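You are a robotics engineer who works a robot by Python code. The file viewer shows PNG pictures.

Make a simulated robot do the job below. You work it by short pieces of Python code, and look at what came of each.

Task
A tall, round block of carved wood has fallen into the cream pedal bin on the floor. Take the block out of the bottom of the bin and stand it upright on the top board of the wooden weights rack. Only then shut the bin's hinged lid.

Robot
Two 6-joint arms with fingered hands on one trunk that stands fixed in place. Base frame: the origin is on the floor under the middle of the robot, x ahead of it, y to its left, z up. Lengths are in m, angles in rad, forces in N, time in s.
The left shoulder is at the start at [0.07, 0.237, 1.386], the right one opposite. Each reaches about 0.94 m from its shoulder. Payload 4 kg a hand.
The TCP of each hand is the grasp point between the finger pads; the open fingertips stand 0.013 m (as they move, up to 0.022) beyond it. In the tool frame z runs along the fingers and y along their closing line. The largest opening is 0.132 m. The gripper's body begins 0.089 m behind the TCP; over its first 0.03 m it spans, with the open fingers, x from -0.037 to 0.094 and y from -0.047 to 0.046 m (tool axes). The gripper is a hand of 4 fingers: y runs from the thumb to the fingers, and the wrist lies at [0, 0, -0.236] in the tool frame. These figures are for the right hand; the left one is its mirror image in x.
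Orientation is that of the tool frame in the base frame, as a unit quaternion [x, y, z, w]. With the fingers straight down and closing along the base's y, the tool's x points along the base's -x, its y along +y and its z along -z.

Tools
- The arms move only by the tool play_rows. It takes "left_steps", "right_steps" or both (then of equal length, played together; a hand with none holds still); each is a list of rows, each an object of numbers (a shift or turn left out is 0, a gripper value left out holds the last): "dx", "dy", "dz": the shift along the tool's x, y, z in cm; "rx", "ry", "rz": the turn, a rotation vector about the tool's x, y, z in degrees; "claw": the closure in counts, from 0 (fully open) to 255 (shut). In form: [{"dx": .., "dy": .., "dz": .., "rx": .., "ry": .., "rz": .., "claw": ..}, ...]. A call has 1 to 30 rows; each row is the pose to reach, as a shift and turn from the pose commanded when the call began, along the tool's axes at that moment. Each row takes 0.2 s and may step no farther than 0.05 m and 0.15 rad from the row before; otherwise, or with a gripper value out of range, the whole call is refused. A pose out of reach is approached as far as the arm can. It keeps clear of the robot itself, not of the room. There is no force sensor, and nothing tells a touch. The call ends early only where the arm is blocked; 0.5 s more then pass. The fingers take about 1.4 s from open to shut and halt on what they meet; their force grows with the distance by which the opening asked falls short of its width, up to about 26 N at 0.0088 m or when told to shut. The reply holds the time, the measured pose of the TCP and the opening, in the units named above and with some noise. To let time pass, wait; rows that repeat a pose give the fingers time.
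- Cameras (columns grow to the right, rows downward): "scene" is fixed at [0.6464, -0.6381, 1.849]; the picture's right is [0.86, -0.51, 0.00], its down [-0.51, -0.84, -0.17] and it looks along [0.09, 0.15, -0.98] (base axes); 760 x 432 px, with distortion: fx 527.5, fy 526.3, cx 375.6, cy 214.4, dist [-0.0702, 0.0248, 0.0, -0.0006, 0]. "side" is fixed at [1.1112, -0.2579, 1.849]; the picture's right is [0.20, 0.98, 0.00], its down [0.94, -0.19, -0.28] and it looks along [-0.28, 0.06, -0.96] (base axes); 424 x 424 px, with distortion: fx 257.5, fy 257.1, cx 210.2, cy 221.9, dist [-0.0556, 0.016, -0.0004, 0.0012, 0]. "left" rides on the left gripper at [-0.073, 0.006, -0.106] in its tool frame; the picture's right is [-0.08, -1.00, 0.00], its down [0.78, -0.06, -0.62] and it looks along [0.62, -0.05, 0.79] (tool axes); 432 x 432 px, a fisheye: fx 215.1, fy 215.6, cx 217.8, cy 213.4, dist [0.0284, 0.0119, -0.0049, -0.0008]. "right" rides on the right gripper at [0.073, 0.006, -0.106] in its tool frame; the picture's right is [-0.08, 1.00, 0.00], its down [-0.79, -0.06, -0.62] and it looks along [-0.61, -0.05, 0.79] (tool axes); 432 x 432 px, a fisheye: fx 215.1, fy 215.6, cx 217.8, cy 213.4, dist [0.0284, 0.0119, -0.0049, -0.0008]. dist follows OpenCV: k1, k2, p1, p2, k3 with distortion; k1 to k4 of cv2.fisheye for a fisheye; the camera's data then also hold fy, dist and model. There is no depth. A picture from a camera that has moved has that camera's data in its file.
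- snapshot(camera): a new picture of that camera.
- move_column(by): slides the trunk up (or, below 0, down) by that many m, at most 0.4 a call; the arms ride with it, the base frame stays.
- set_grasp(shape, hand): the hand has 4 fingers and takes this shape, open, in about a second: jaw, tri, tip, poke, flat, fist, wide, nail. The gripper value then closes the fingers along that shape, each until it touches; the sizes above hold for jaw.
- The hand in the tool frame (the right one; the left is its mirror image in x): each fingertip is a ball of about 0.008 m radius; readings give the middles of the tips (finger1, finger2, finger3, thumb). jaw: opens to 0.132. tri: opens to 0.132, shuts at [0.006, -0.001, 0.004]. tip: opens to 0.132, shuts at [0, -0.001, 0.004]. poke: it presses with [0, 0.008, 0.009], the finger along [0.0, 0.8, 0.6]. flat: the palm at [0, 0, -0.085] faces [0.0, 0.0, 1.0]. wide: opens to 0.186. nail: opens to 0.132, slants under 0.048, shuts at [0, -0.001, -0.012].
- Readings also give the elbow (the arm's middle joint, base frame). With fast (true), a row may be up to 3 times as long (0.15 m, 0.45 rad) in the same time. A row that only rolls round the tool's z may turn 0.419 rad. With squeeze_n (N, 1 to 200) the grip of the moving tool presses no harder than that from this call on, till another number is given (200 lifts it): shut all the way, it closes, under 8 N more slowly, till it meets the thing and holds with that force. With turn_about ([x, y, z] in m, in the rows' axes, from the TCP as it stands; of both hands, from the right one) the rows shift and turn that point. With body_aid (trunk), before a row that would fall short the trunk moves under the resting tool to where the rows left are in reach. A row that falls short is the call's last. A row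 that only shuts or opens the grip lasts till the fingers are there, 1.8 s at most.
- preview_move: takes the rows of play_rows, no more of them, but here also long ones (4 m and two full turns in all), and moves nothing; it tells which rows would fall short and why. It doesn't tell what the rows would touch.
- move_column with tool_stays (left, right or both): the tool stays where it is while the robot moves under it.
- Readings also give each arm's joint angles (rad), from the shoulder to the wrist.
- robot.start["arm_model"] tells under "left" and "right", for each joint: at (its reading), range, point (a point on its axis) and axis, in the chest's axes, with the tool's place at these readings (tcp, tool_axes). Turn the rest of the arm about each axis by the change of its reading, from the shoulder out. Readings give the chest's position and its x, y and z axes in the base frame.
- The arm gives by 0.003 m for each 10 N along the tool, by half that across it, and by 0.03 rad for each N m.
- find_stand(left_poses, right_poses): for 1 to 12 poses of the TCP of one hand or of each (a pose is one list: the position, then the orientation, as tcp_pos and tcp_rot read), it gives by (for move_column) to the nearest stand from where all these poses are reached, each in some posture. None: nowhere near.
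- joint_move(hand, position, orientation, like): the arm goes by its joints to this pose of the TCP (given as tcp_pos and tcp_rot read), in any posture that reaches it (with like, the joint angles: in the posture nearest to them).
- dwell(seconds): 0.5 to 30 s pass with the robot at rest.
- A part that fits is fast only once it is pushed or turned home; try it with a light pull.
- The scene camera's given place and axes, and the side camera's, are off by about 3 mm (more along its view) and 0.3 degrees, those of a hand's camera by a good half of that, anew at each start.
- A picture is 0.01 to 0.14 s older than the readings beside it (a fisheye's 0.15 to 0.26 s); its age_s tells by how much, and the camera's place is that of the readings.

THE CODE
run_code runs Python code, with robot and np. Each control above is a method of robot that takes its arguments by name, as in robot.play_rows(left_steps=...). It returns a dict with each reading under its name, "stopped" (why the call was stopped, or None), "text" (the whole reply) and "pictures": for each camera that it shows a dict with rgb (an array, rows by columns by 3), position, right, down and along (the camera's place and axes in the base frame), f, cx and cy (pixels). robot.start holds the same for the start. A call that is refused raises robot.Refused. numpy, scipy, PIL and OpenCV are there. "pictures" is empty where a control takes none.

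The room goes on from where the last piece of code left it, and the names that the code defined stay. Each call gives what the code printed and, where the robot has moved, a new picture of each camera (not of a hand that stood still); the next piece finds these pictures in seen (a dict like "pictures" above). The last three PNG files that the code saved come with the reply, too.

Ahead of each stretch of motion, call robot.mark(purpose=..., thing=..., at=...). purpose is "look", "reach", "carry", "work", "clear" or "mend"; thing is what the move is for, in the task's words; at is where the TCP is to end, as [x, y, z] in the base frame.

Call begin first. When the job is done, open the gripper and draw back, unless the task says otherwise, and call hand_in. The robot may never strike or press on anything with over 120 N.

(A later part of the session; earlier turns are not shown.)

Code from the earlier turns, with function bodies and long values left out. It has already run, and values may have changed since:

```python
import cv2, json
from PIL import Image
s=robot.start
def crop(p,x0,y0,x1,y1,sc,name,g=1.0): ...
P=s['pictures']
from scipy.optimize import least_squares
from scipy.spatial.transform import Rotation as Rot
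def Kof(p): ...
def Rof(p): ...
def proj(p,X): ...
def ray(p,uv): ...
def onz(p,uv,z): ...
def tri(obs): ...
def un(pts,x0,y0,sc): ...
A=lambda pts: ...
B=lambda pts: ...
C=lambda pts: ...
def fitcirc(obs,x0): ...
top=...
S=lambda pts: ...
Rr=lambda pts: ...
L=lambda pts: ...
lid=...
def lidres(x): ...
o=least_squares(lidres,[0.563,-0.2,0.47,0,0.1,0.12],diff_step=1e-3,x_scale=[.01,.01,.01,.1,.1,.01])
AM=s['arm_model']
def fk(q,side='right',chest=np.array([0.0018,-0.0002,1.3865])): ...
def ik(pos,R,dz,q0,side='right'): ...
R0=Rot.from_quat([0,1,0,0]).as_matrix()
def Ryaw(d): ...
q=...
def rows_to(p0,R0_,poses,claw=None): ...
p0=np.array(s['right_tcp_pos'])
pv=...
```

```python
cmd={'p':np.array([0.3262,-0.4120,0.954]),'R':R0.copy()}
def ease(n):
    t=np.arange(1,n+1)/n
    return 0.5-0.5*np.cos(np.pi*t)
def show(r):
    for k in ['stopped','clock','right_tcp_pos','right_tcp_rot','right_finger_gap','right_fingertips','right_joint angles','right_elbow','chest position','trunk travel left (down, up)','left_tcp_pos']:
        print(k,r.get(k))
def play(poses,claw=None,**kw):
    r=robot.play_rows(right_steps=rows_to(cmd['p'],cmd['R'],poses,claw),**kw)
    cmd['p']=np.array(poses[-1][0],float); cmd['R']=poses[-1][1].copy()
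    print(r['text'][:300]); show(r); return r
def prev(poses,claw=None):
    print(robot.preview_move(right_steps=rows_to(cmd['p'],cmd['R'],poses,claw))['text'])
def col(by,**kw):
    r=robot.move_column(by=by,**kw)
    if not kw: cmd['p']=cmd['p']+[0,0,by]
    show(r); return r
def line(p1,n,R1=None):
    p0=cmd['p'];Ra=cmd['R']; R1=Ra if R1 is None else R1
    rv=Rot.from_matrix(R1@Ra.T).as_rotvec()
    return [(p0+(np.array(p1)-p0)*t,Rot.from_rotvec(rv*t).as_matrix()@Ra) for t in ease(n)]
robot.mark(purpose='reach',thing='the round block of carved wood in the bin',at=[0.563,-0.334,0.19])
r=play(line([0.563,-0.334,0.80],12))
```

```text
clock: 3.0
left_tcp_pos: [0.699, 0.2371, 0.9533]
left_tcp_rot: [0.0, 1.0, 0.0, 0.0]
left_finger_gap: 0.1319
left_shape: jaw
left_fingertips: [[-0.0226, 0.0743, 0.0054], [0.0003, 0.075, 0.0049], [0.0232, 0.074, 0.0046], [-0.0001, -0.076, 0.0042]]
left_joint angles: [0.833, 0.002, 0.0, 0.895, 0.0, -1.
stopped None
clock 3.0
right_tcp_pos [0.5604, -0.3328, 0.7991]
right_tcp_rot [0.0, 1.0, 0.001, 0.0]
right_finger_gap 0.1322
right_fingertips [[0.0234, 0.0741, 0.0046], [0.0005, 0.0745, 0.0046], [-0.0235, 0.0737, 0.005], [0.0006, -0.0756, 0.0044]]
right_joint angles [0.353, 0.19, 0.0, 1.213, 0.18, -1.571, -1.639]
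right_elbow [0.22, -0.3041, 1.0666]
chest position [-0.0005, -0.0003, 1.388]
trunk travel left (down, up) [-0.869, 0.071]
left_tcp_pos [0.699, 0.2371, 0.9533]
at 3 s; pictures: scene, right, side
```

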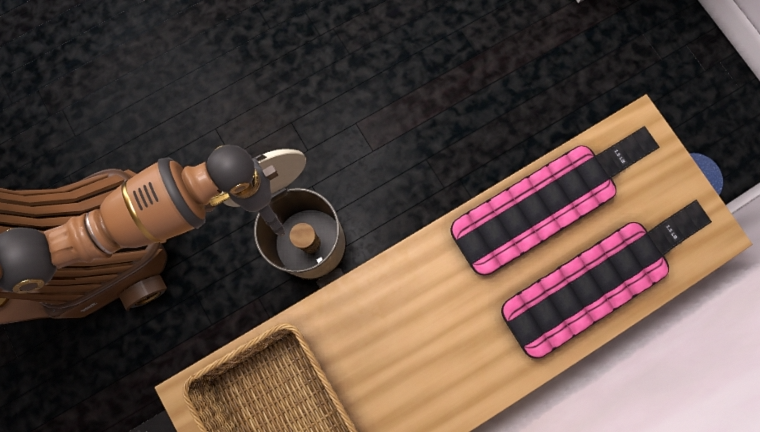

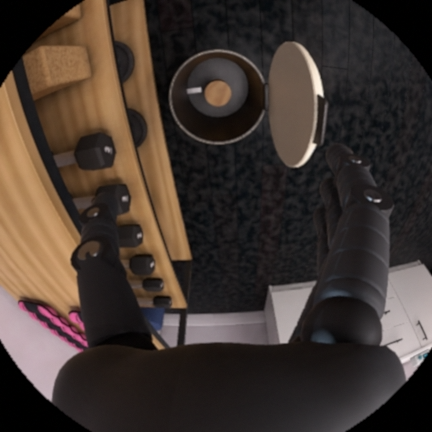

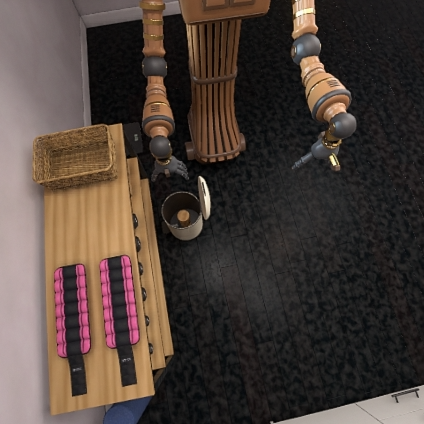

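```python
P1=dict(seen)
def circ(c,r,n=72):
    t=np.linspace(0,2*np.pi,n); return np.c_[c[0]+r*np.cos(t),c[1]+r*np.sin(t),np.full(n,c[2])]
def overlay(p,x0,y0,x1,y1,sc,name,curves,g=0.75):
    im=p['rgb'][y0:y1,x0:x1]; im=(255*(im/255.)**g).astype(np.uint8)
    im=np.ascontiguousarray(cv2.resize(im,None,fx=sc,fy=sc,interpolation=cv2.INTER_CUBIC))
    for X in curves:
        for u in (proj(p,X)-[x0,y0]+0.5)*sc-0.5:
            cv2.circle(im,(int(round(u[0])),int(round(u[1]))),1,(0,255,0),-1)
    Image.fromarray(im).save(name)
def lidc(n=72):
    x=o.x;c=x[:3]; nn=np.array([np.sin(x[3])*np.cos(x[4]),-np.cos(x[3])*np.cos(x[4]),np.sin(x[4])])
    u=np.array([np.cos(x[3]),np.sin(x[3]),0]); v=np.cross(nn,u); t=np.linspace(0,2*np.pi,n)
    return c+x[5]*(np.outer(np.cos(t),u)+np.outer(np.sin(t),v))
cur=[circ([0.5627,-0.3334,0.347],0.1194),circ([0.563,-0.334,0.23],0.041,24),lidc()]
overlay(seen['right'],155,25,345,185,6,'a.png',cur)
print(seen['right']['position'])
```

```text
[ 0.487 -0.328  0.904]
at 3 s; pictures: a.png
```

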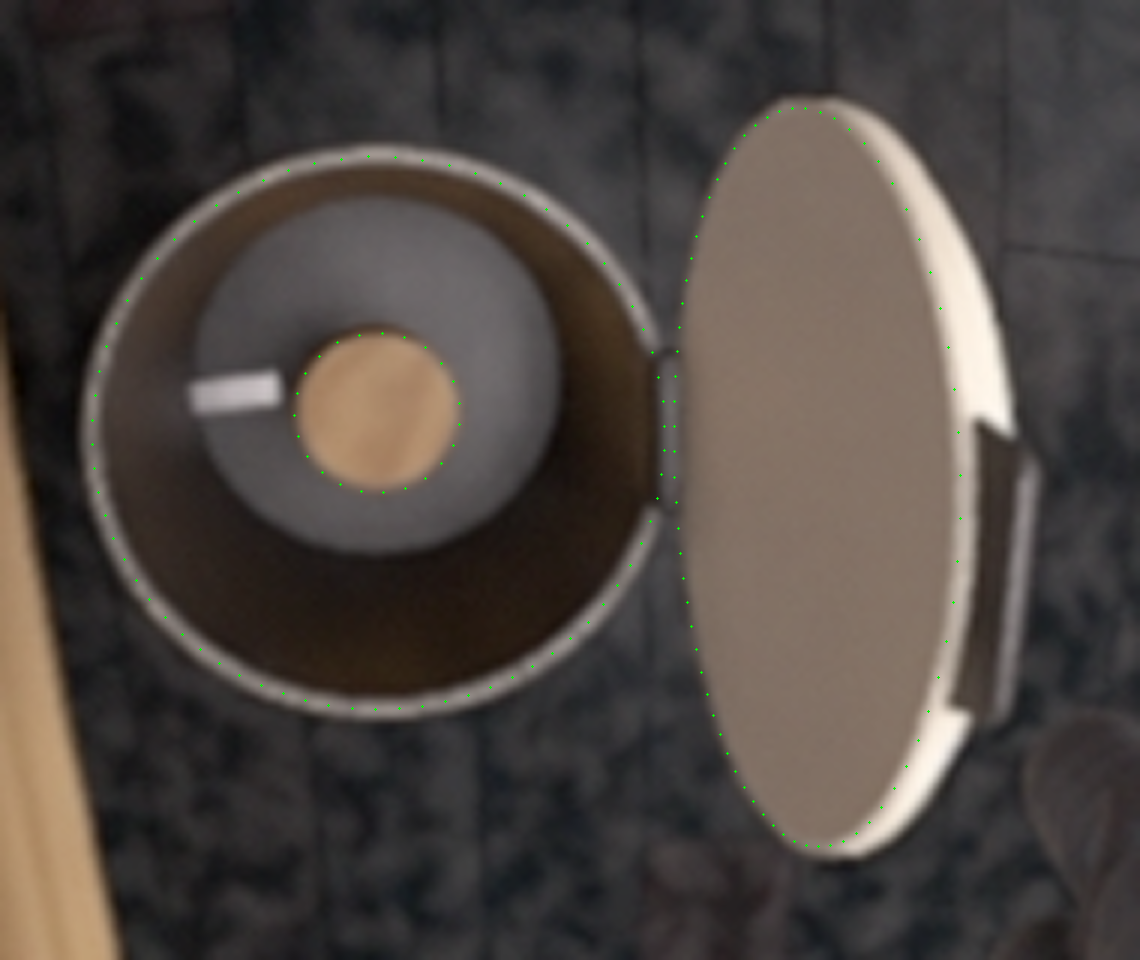

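```python
r=col(-0.38)
```

```text
stopped None
clock 8.2
right_tcp_pos [0.5608, -0.3336, 0.4189]
right_tcp_rot [0.0, 1.0, 0.001, 0.0]
right_finger_gap 0.1322
right_fingertips [[0.0234, 0.0741, 0.0046], [0.0005, 0.0745, 0.0046], [-0.0235, 0.0737, 0.005], [0.0006, -0.0756, 0.0044]]
right_joint angles [0.353, 0.194, 0.0, 1.215, 0.182, -1.573, -1.637]
right_elbow [0.221, -0.308, 0.6844]
chest position [-0.0004, -0.0017, 1.0049]
trunk travel left (down, up) [-0.489, 0.451]
left_tcp_pos [0.699, 0.2362, 0.5722]
at 8 s; pictures: scene, right, left, side
```

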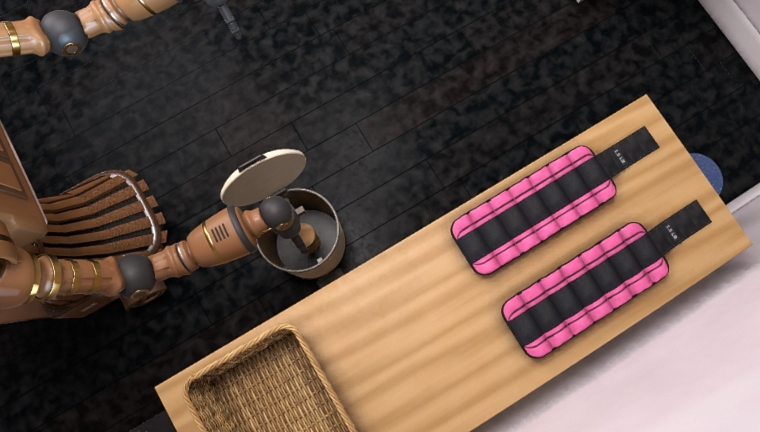

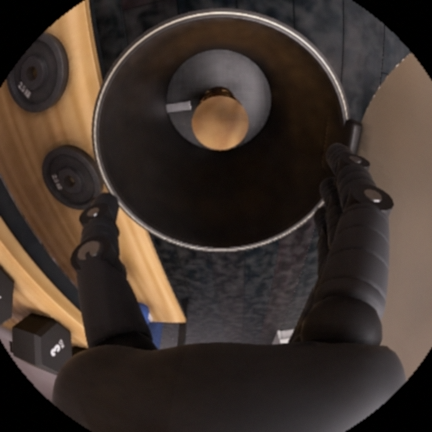

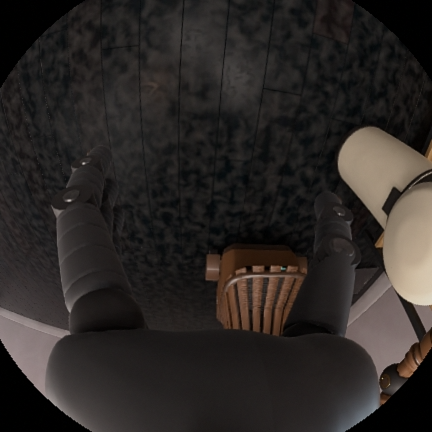

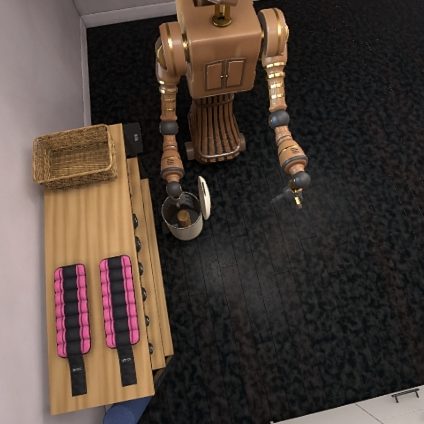

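```python
P2=dict(seen)
overlay(seen['right'],80,0,370,260,4,'a.png',cur[:2]+[circ([0.5627,-0.3334,0.04],0.116)],g=0.6)
crop(seen['right'],160,40,280,160,9,'b.png',0.55)
crop(seen['left'],322,110,432,320,5,'c.png',0.9)
```

```text
at 8 s; pictures: a.png, b.png, c.png
```

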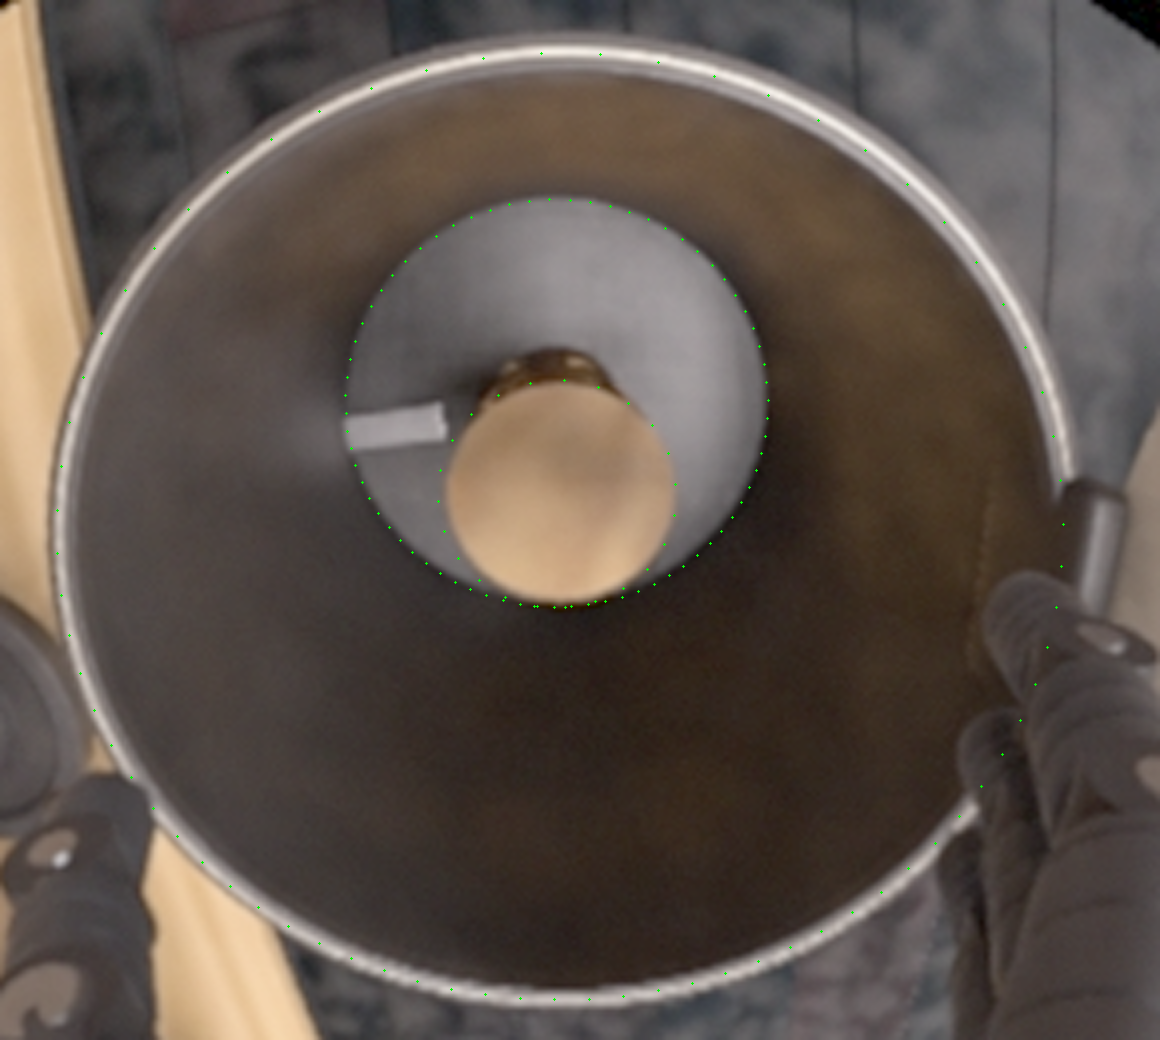

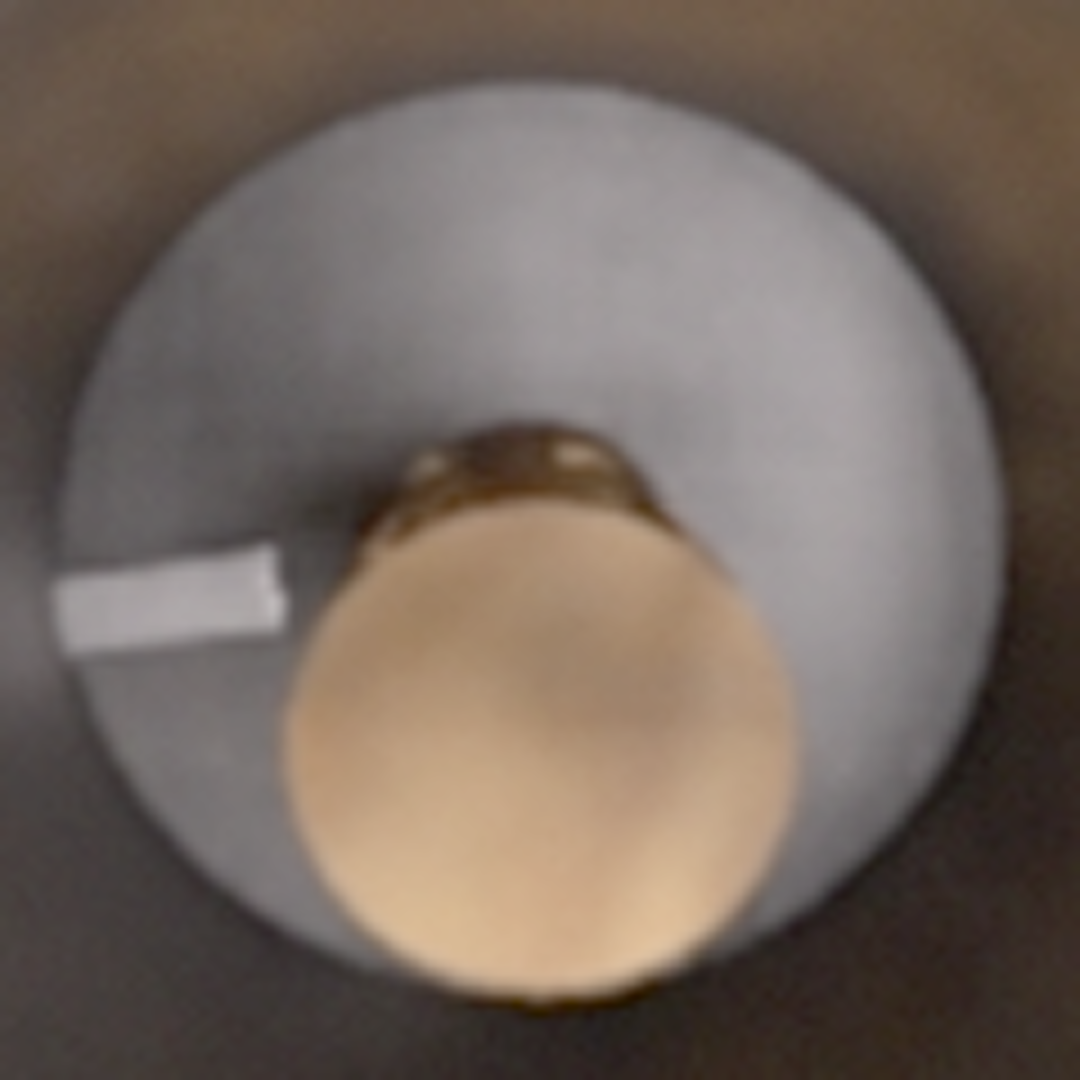

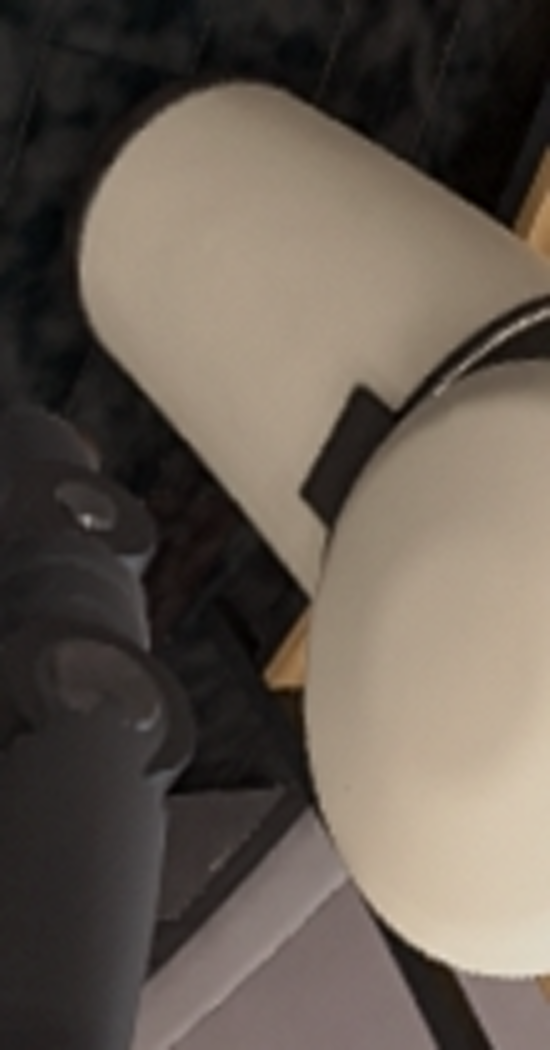

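```python
D=lambda pts:un(pts,160,40,9)
t2=(P2['right'],D([[284,750],[310,640],[400,540],[530,497],[660,525],[760,615],[800,745],[770,870],[680,965],[545,1000],[410,965],[320,875]]))
t1=(P1['right'],un([[297,410],[378,331],[460,410],[378,491],[321,353],[436,353],[436,467],[321,467]],155,25,6))
print(fitcirc(top+[t1,t2],[0.56,-0.33,0.23,0.04]))
b2=(P2['right'],D([[60,520],[110,330],[300,135],[530,80],[760,135],[940,300],[1005,520],[950,750],[800,915],[130,780],[300,940]]))
b1=(P1['right'],un([[194,372],[376,194],[560,372],[376,554],[248,246],[505,246],[505,501],[248,501]],155,25,6))
b0=[(P['scene'],A([[460,680],[490,570],[560,503],[660,480],[760,503],[470,760]])),(P['side'],B([[300,620],[340,535],[480,487],[550,507]])),(P['right'],C([[200,365],[240,420],[290,448],[440,415],[490,350]]))]
print(fitcirc(b0+[b1,b2],[0.56,-0.33,0.04,0.116]))
print(onz(P2['right'],D([[540,423],[410,470],[640,480]]),0.04))
print(robot.find_stand(right_poses=[[0.563,-0.333,0.19,0,1,0,0]])['text'])
```

```text
(array([ 0.563, -0.333,  0.226,  0.041]), array([-0.13, -0.17,  0.08,  0.17,  0.01,  0.27, -0.14, -0.17,  0.18,  0.76,  0.18, -0.45,  0.96,  0.87, -0.18,  1.26,  0.19,  0.47, -0.14, -0.02,  0.57,
        0.35, -0.26, -0.02, -0.53, -0.44, -0.19,  0.16,  0.02, -0.29, -0.41, -0.07,  0.44,  0.16, -0.02, -0.5 ]))
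(array([ 0.561, -0.333,  0.034,  0.117]), array([-0.72,  0.28,  0.69,  0.06,  0.39,  0.02,  0.11,  0.33, -0.09,  0.33, -1.47, -0.04,  0.84,  0.12, -0.3 , -0.04,  0.28, -0.34,  0.43,  0.19, -0.13,
       -0.18,  0.14, -0.21, -0.03,  0.32, -0.05,  0.06,  0.15, -0.25, -0.42, -0.21, -0.1 ,  0.25]))
[[ 0.527 -0.329  0.04 ]
 [ 0.536 -0.361  0.04 ]
 [ 0.542 -0.306  0.04 ]]
by: -0.3
at 8 s; pictures: scene, side
```

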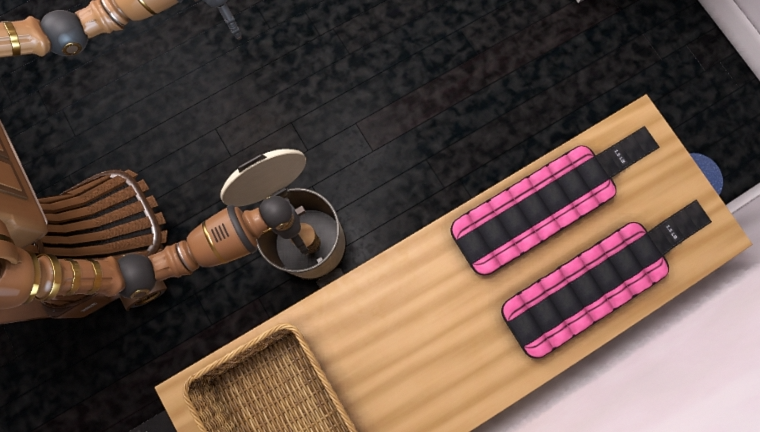

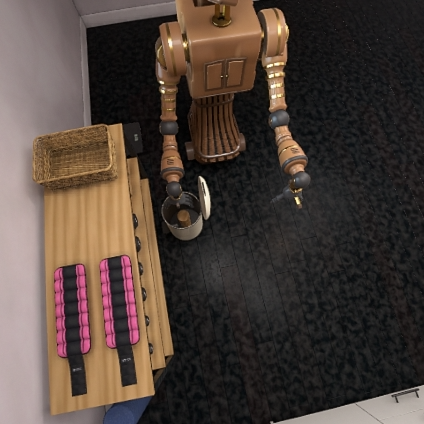

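```python
r=col(-0.145)
print(cmd)
off=np.array(r['right_tcp_pos'])-cmd['p']; print('off',off)
tgt=np.array([0.563,-0.3325,0.188])-off
ps=line(tgt,6)
prev(ps)
```

```text
stopped None
clock 10.5
right_tcp_pos [0.5607, -0.3332, 0.2741]
right_tcp_rot [-0.001, 1.0, 0.001, 0.0]
right_finger_gap 0.1322
right_fingertips [[0.0234, 0.0741, 0.0046], [0.0005, 0.0745, 0.0046], [-0.0235, 0.0737, 0.005], [0.0006, -0.0756, 0.0044]]
right_joint angles [0.353, 0.192, 0.0, 1.208, 0.182, -1.566, -1.639]
right_elbow [0.2192, -0.3009, 0.5422]
chest position [-0.0008, 0.0003, 0.8629]
trunk travel left (down, up) [-0.344, 0.596]
left_tcp_pos [0.6988, 0.2377, 0.4292]
{'p': array([ 0.563, -0.334,  0.275]), 'R': array([[-1.,  0.,  0.],
       [ 0.,  1.,  0.],
       [ 0.,  0., -1.]])}
off [-0.002  0.001 -0.001]
every row is in reach
right fingertips at the last pose, as now bent (base frame): [[0.54, -0.259, 0.183], [0.563, -0.259, 0.183], [0.586, -0.259, 0.183], [0.563, -0.408, 0.184]]
at 11 s; pictures: scene, right, left, side
```

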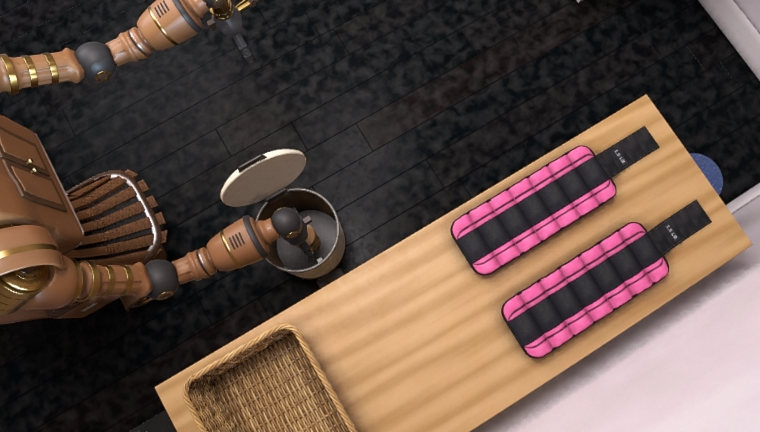

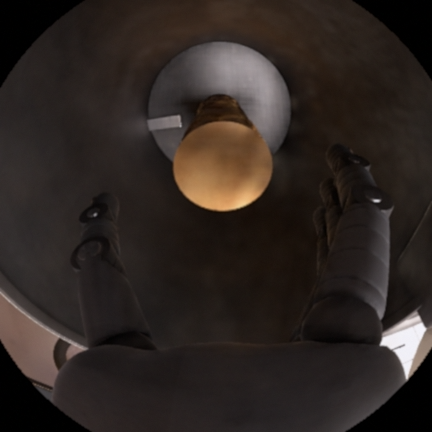

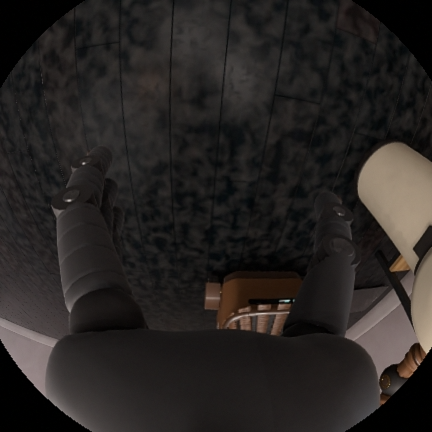

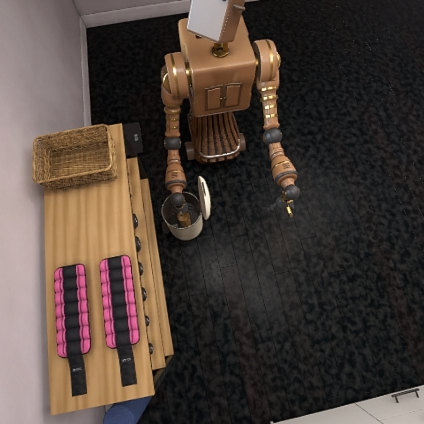

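```python
P3=dict(seen)
overlay(seen['right'],140,35,305,220,6,'a.png',[circ([0.563,-0.333,0.226],0.041,48),circ([0.563,-0.333,0.034],0.041,48),circ([0.562,-0.333,0.034],0.117)],g=0.6)
```

```text
at 11 s; pictures: a.png
```

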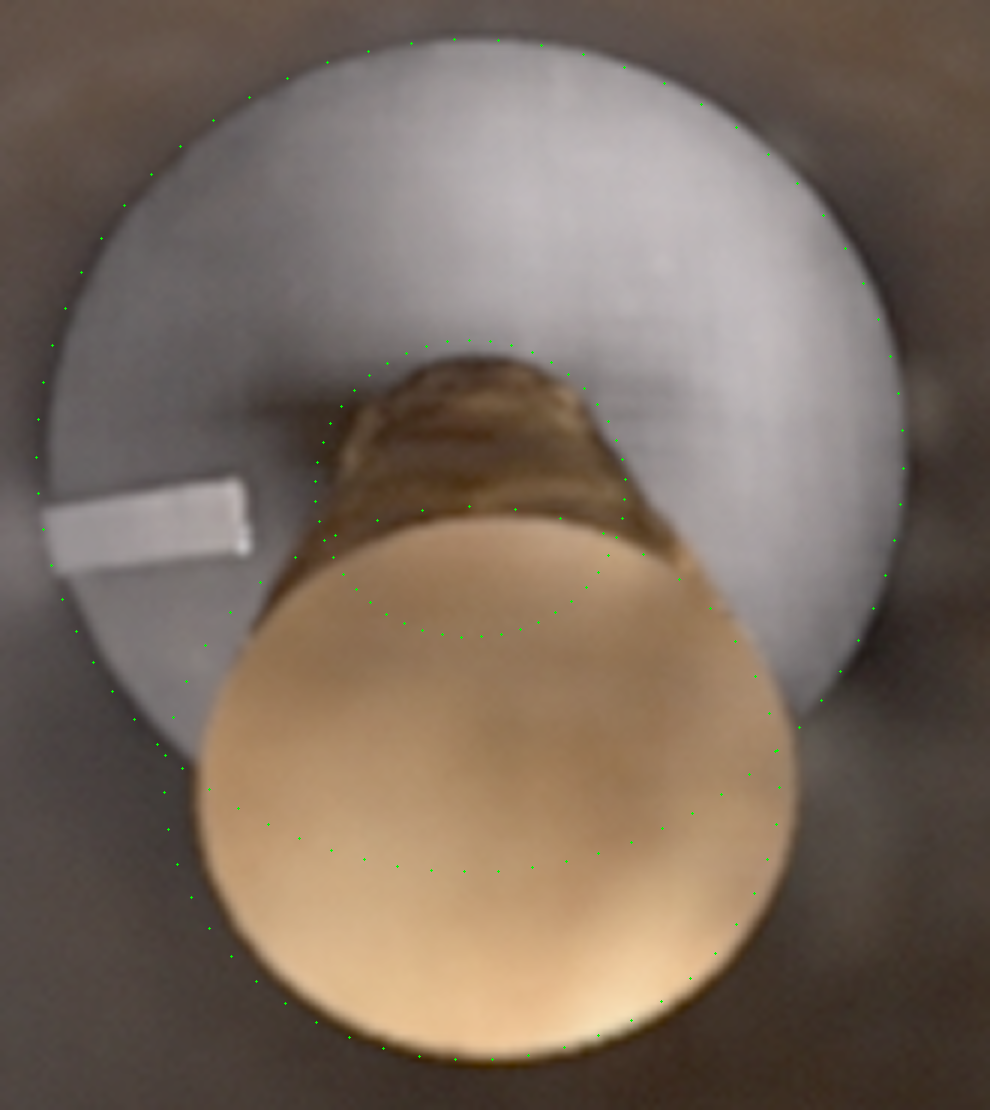

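```python
t3=(P3['right'],un([[198,795],[225,680],[330,565],[490,516],[660,560],[760,665],[798,790],[770,910],[660,1015],[500,1060],[340,1025],[230,915]],140,35,6))
print(P3['right']['position'],fitcirc([t1,t2,t3],[0.56,-0.33,0.23,0.04]))
tgt=np.array([0.563,-0.331,0.187])-off
ps=line(tgt,6)
r=play(ps+[ps[-1]],claw=[0,0,0,10,20,30,255],squeeze_n=200)
```

```text
[ 0.486 -0.328  0.38 ] (array([ 0.564, -0.33 ,  0.227,  0.04 ]), array([ 1.11,  0.65, -0.84,  0.1 ,  1.26, -0.05, -0.74,  0.68,  1.54,  1.46,  1.13,  0.63, -0.39, -1.49, -2.02, -1.56, -0.42,  0.28,  1.1 ,  1.29, -1.45,
       -1.23, -0.44,  0.41,  0.49, -0.16,  0.73,  1.48,  0.18, -0.11,  0.07, -1.24]))
clock: 14.9
left_tcp_pos: [0.6983, 0.2357, 0.4288]
left_tcp_rot: [0.0, 1.0, 0.0, -0.001]
left_finger_gap: 0.1319
left_shape: jaw
left_fingertips: [[-0.0226, 0.0743, 0.0054], [0.0003, 0.075, 0.0049], [0.0232, 0.074, 0.0046], [-0.0001, -0.076, 0.0042]]
left_joint angles: [0.831, 0.0, 0.0, 0.888, 0.0, 
stopped None
clock 14.9
right_tcp_pos [0.5632, -0.3318, 0.1857]
right_tcp_rot [0.0, 1.0, 0.002, 0.0]
right_finger_gap 0.0663
right_fingertips [[0.0238, 0.0364, 0.0055], [-0.0002, 0.0454, 0.0047], [-0.0231, 0.0411, 0.0045], [-0.0004, -0.043, 0.0042]]
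right_joint angles [0.442, 0.155, 0.0, 0.812, 0.148, -1.262, -1.684]
right_elbow [0.2513, -0.2918, 0.5579]
chest position [0.0003, -0.0004, 0.8634]
trunk travel left (down, up) [-0.344, 0.596]
left_tcp_pos [0.6983, 0.2357, 0.4288]
at 15 s; pictures: scene, right, side
```

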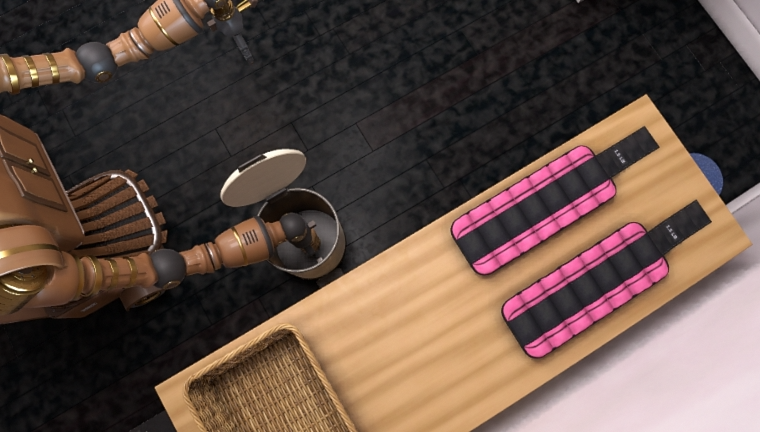

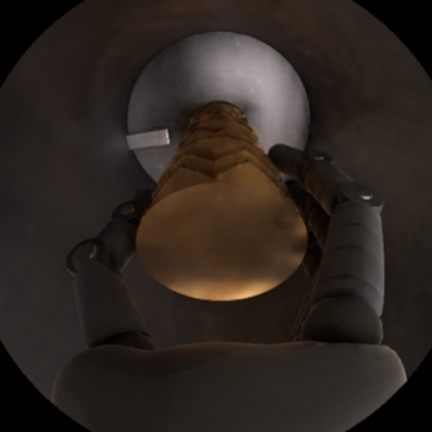

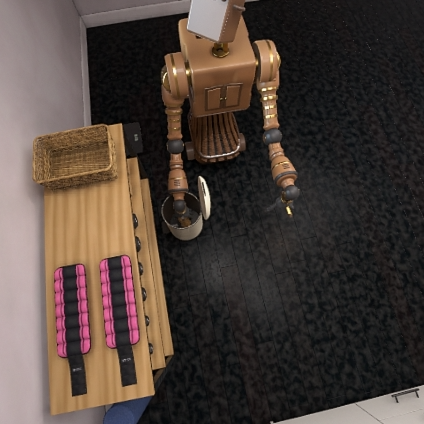

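```python
P4=dict(seen); grasp_tcp=np.array(r['right_tcp_pos'])
robot.mark(purpose='carry',thing='the round block of carved wood, to the top board of the weights rack',at=[0.605,-0.645,0.868])
r=play(line(cmd['p']+[0,-0.001,0.10],7))
```

```text
clock: 16.7
left_tcp_pos: [0.6986, 0.2362, 0.4287]
left_tcp_rot: [0.0, 1.0, 0.0, -0.001]
left_finger_gap: 0.1319
left_shape: jaw
left_fingertips: [[-0.0226, 0.0743, 0.0054], [0.0003, 0.075, 0.0049], [0.0232, 0.074, 0.0046], [-0.0001, -0.076, 0.0042]]
left_joint angles: [0.833, 0.0, 0.0, 0.887, 0.0, 
stopped None
clock 16.7
right_tcp_pos [0.5633, -0.3334, 0.2876]
right_tcp_rot [0.0, 1.0, 0.001, 0.0]
right_finger_gap 0.0655
right_fingertips [[0.0224, 0.0359, 0.0049], [-0.0002, 0.0454, 0.0047], [-0.0231, 0.0411, 0.0045], [-0.0004, -0.043, 0.0042]]
right_joint angles [0.356, 0.194, 0.0, 1.239, 0.182, -1.602, -1.634]
right_elbow [0.2217, -0.3053, 0.5458]
chest position [0.0006, -0.0006, 0.8634]
trunk travel left (down, up) [-0.344, 0.596]
left_tcp_pos [0.6986, 0.2362, 0.4287]
at 17 s; pictures: scene, right, side
```

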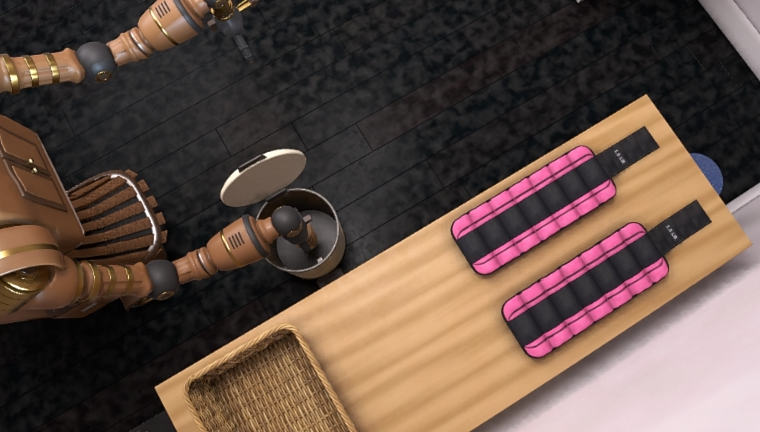

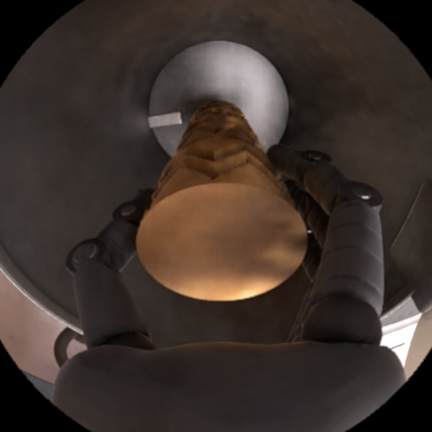

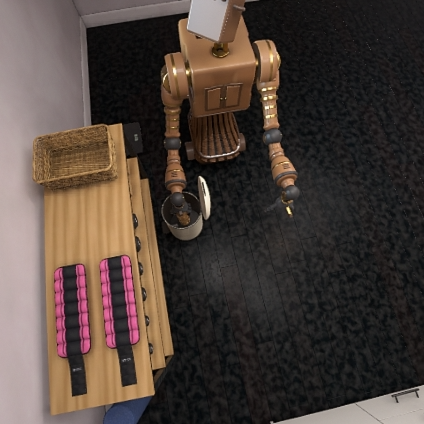

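```python
r=col(0.4)
P5=dict(seen)
```

```text
stopped None
clock 22.0
right_tcp_pos [0.5641, -0.3323, 0.687]
right_tcp_rot [0.0, 1.0, 0.001, 0.0]
right_finger_gap 0.0655
right_fingertips [[0.0224, 0.0359, 0.0049], [-0.0002, 0.0454, 0.0047], [-0.0231, 0.0411, 0.0045], [-0.0004, -0.043, 0.0042]]
right_joint angles [0.356, 0.195, 0.0, 1.25, 0.183, -1.613, -1.632]
right_elbow [0.2218, -0.3054, 0.9426]
chest position [0.0017, -0.001, 1.2592]
trunk travel left (down, up) [-0.744, 0.196]
left_tcp_pos [0.6983, 0.2363, 0.8272]
at 22 s; pictures: scene, right, left, side
```

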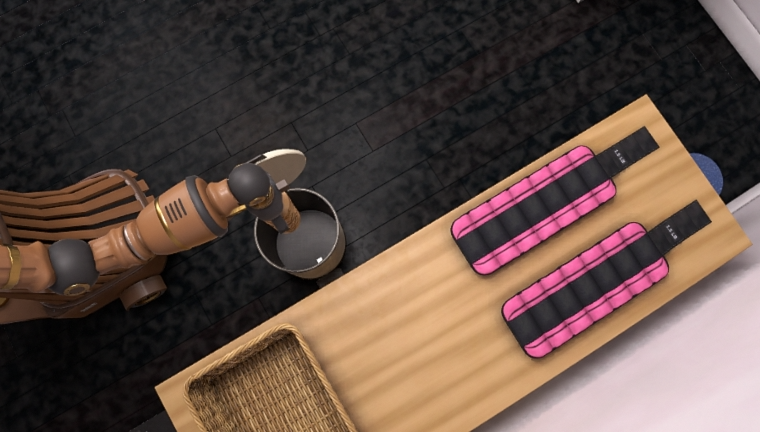

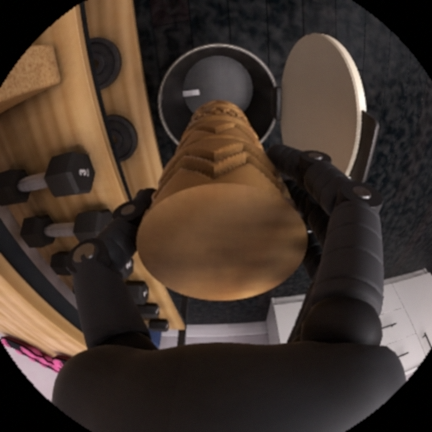

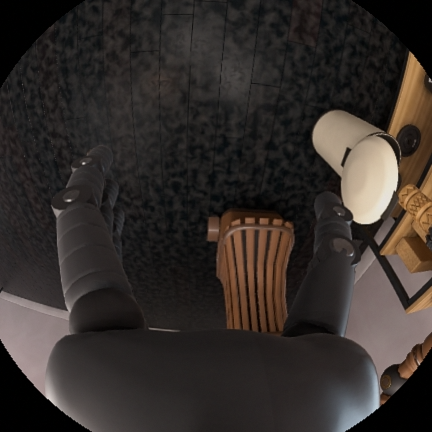

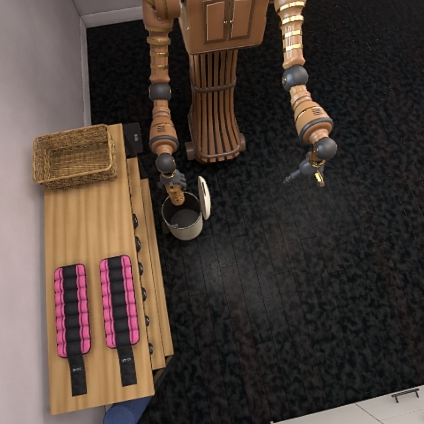

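```python
tc=np.array(r['right_tcp_pos'])
cs=[circ(tc+[0,0,0.04],0.04,36),circ(tc+[0,0,-0.152],0.037,36)]
overlay(seen['left'],380,165,432,250,12,'a.png',cs,g=0.9)
overlay(seen['side'],150,150,205,220,14,'b.png',cs,g=0.8)
overlay(seen['scene'],230,165,320,250,11,'c.png',cs,g=0.8)
```

```text
at 22 s; pictures: a.png, b.png, c.png
```

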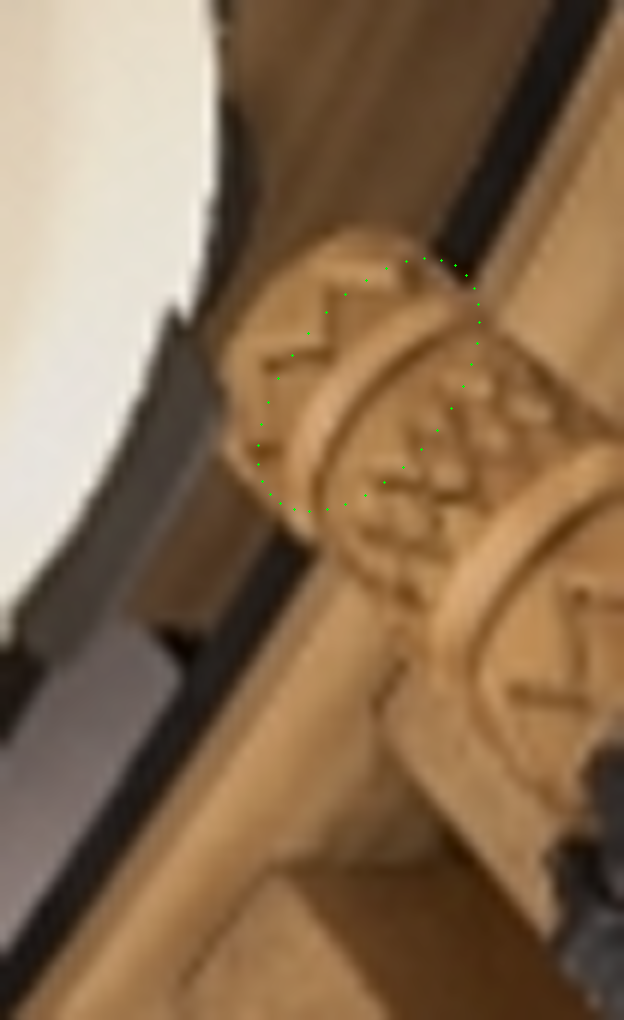

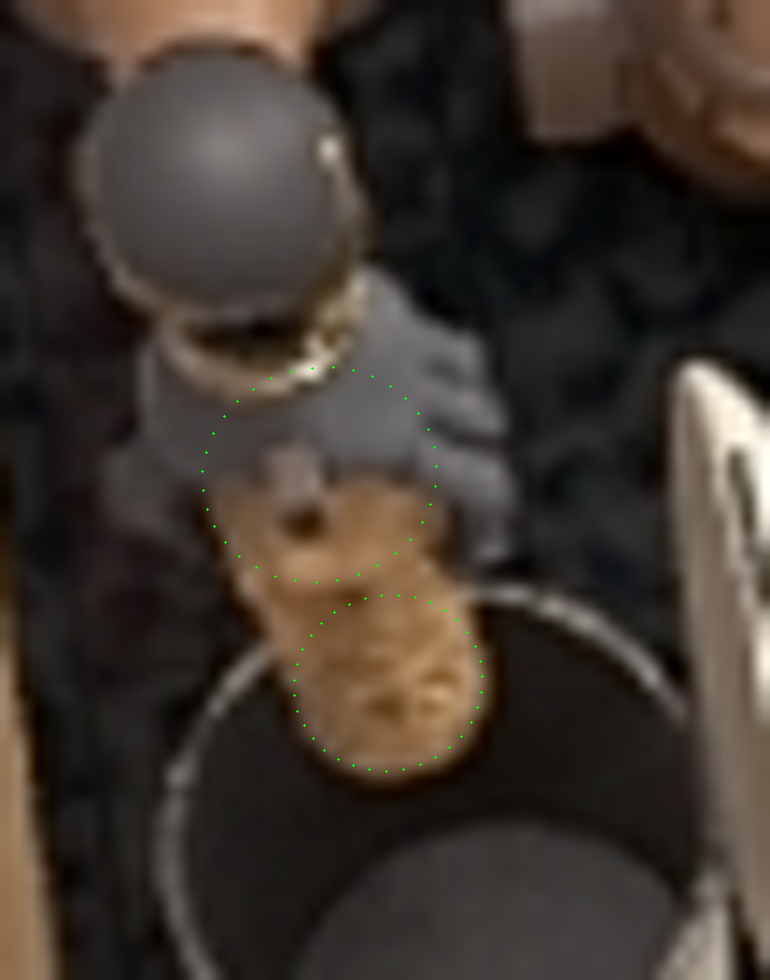

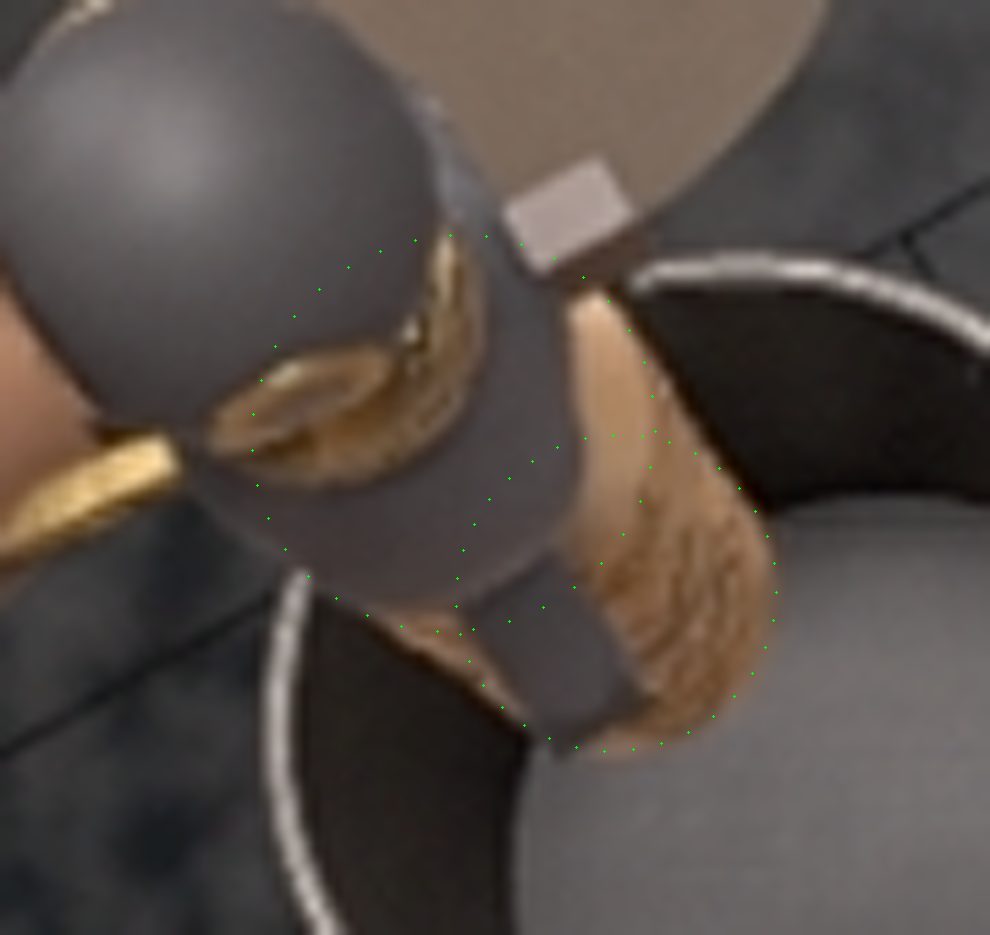

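```python
from scipy.ndimage import map_coordinates, gaussian_filter
def edge_pts(p,X,w=4,sign=None,chan=None,minc=4):
    g=p['rgb'].astype(float); g=g.mean(2) if chan is None else g@np.array(chan)
    g=gaussian_filter(g,0.7)
    uv=proj(p,X); T=np.gradient(uv,axis=0); T/=np.linalg.norm(T,axis=1,keepdims=True); N=np.c_[T[:,1],-T[:,0]]
    out=[];idx=[]
    ss=np.arange(-w,w+.01,0.1)
    for i,(u,n) in enumerate(zip(uv,N)):
        if not(5<u[0]<g.shape[1]-5 and 5<u[1]<g.shape[0]-5): continue
        pr=map_coordinates(g,[u[1]+ss*n[1],u[0]+ss*n[0]],order=3,prefilter=True) if False else map_coordinates(g,[u[1]+ss*n[1],u[0]+ss*n[0]],order=1)
        d=np.gradient(gaussian_filter(pr,4),0.1); d=np.abs(d) if sign is None else d*sign
        k=np.argmax(d)
        if 3<k<len(ss)-4 and d[k]>minc: out.append(u+ss[k]*n); idx.append(i)
    return np.array(out),idx
obs=[]
for Pn in [P1,P2,P3,P4]:
    X=circ([0.562,-0.332,0.028],0.116,90)
    keep=X[:,0]<0.62
    e,ix=edge_pts(Pn['right'],X,w=5); e=e[[keep[i] for i in ix]]
    obs.append((Pn['right'],e)); print(len(e),Pn['right']['position'])
def fitfloor(z):
    out=[]
    for p,uv in obs:
        Q=onz(p,uv,z)
        oo=least_squares(lambda x:np.hypot(Q[:,0]-x[0],Q[:,1]-x[1])-x[2],[.56,-.33,.11],loss='cauchy',f_scale=0.0007)
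        out.append(np.round(oo.x,4).tolist())
    return out
for z in [0.01,0.015,0.02,0.025,0.03,0.035,0.04]: print(z,fitfloor(z))
overlay(seen['left'],300,90,432,300,5,'a.png',[cur[0],lidc(),circ([0.5627,-0.3334,0.0],0.12)],g=0.9)
```

```text
60 [ 0.487 -0.328  0.904]
59 [ 0.487 -0.329  0.525]
60 [ 0.486 -0.328  0.38 ]
51 [ 0.49  -0.327  0.293]
0.01 [[0.5641, -0.3348, 0.1195], [0.565, -0.3339, 0.1214], [0.5659, -0.3308, 0.1231], [0.5685, -0.332, 0.1258]]
0.015 [[0.5637, -0.3347, 0.1188], [0.5642, -0.3339, 0.1202], [0.5648, -0.3308, 0.1214], [0.5671, -0.3319, 0.1236]]
0.02 [[0.5632, -0.3347, 0.1181], [0.5635, -0.3339, 0.1191], [0.5637, -0.3307, 0.1198], [0.5657, -0.3318, 0.1214]]
0.025 [[0.5628, -0.3346, 0.1175], [0.5627, -0.3338, 0.1179], [0.5627, -0.3307, 0.1181], [0.5643, -0.3317, 0.1191]]
0.03 [[0.5624, -0.3346, 0.1168], [0.562, -0.3338, 0.1167], [0.5616, -0.3307, 0.1164], [0.5629, -0.3316, 0.1169]]
0.035 [[0.562, -0.3346, 0.1161], [0.5612, -0.3337, 0.1155], [0.5605, -0.3306, 0.1148], [0.5615, -0.3316, 0.1147]]
0.04 [[0.5615, -0.3345, 0.1155], [0.5605, -0.3337, 0.1143], [0.5594, -0.3306, 0.1131], [0.5601, -0.3315, 0.1125]]
at 22 s; pictures: a.png
```

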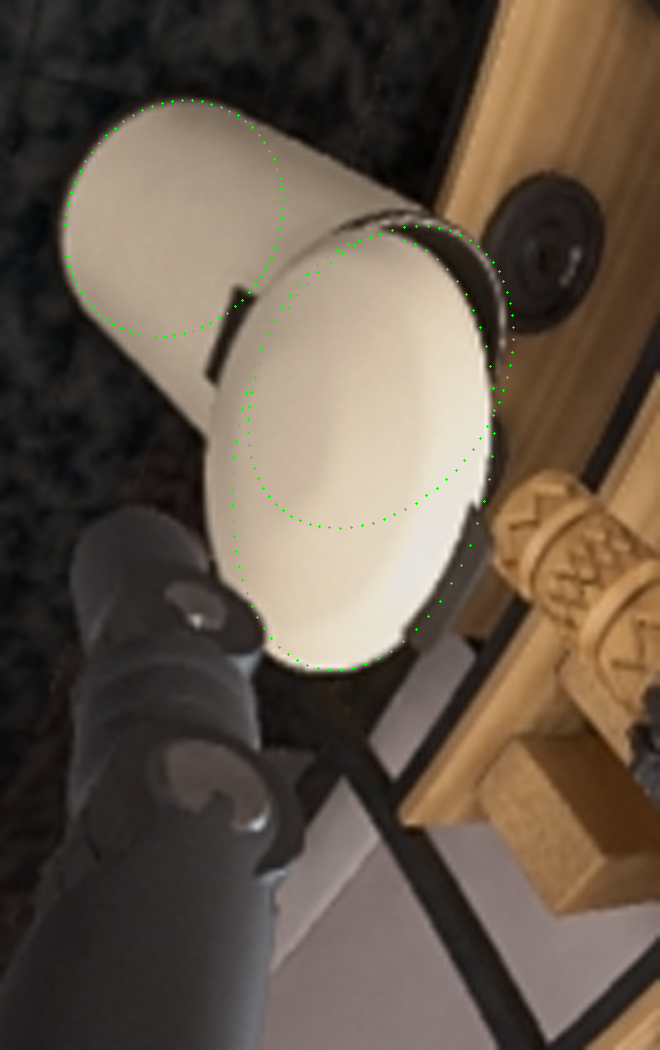

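```python
def seg(a,b,n=60): return np.linspace(a,b,n)
e,ix=edge_pts(P['scene'],seg([0.55,-0.546,0.715],[1.4,-0.546,0.715]))
Q=onz(P['scene'],e,0.715); print(np.polyfit(Q[:,0],Q[:,1],1))
ed=lambda z:[seg([0.165,-0.546,z],[1.435,-0.546,z],120)]
overlay(P1['right'],0,20,140,360,4,'a.png',ed(0.715),g=0.9)
overlay(P5['right'],0,220,110,432,6,'b.png',ed(0.715),g=0.9)
overlay(P['right'],60,10,220,350,4,'c.png',ed(0.715)+[seg([0.165,-0.546,.715],[0.165,-0.95,.715])],g=0.9)
```

```text
[-0.001 -0.544]
at 22 s; pictures: a.png, b.png, c.png
```

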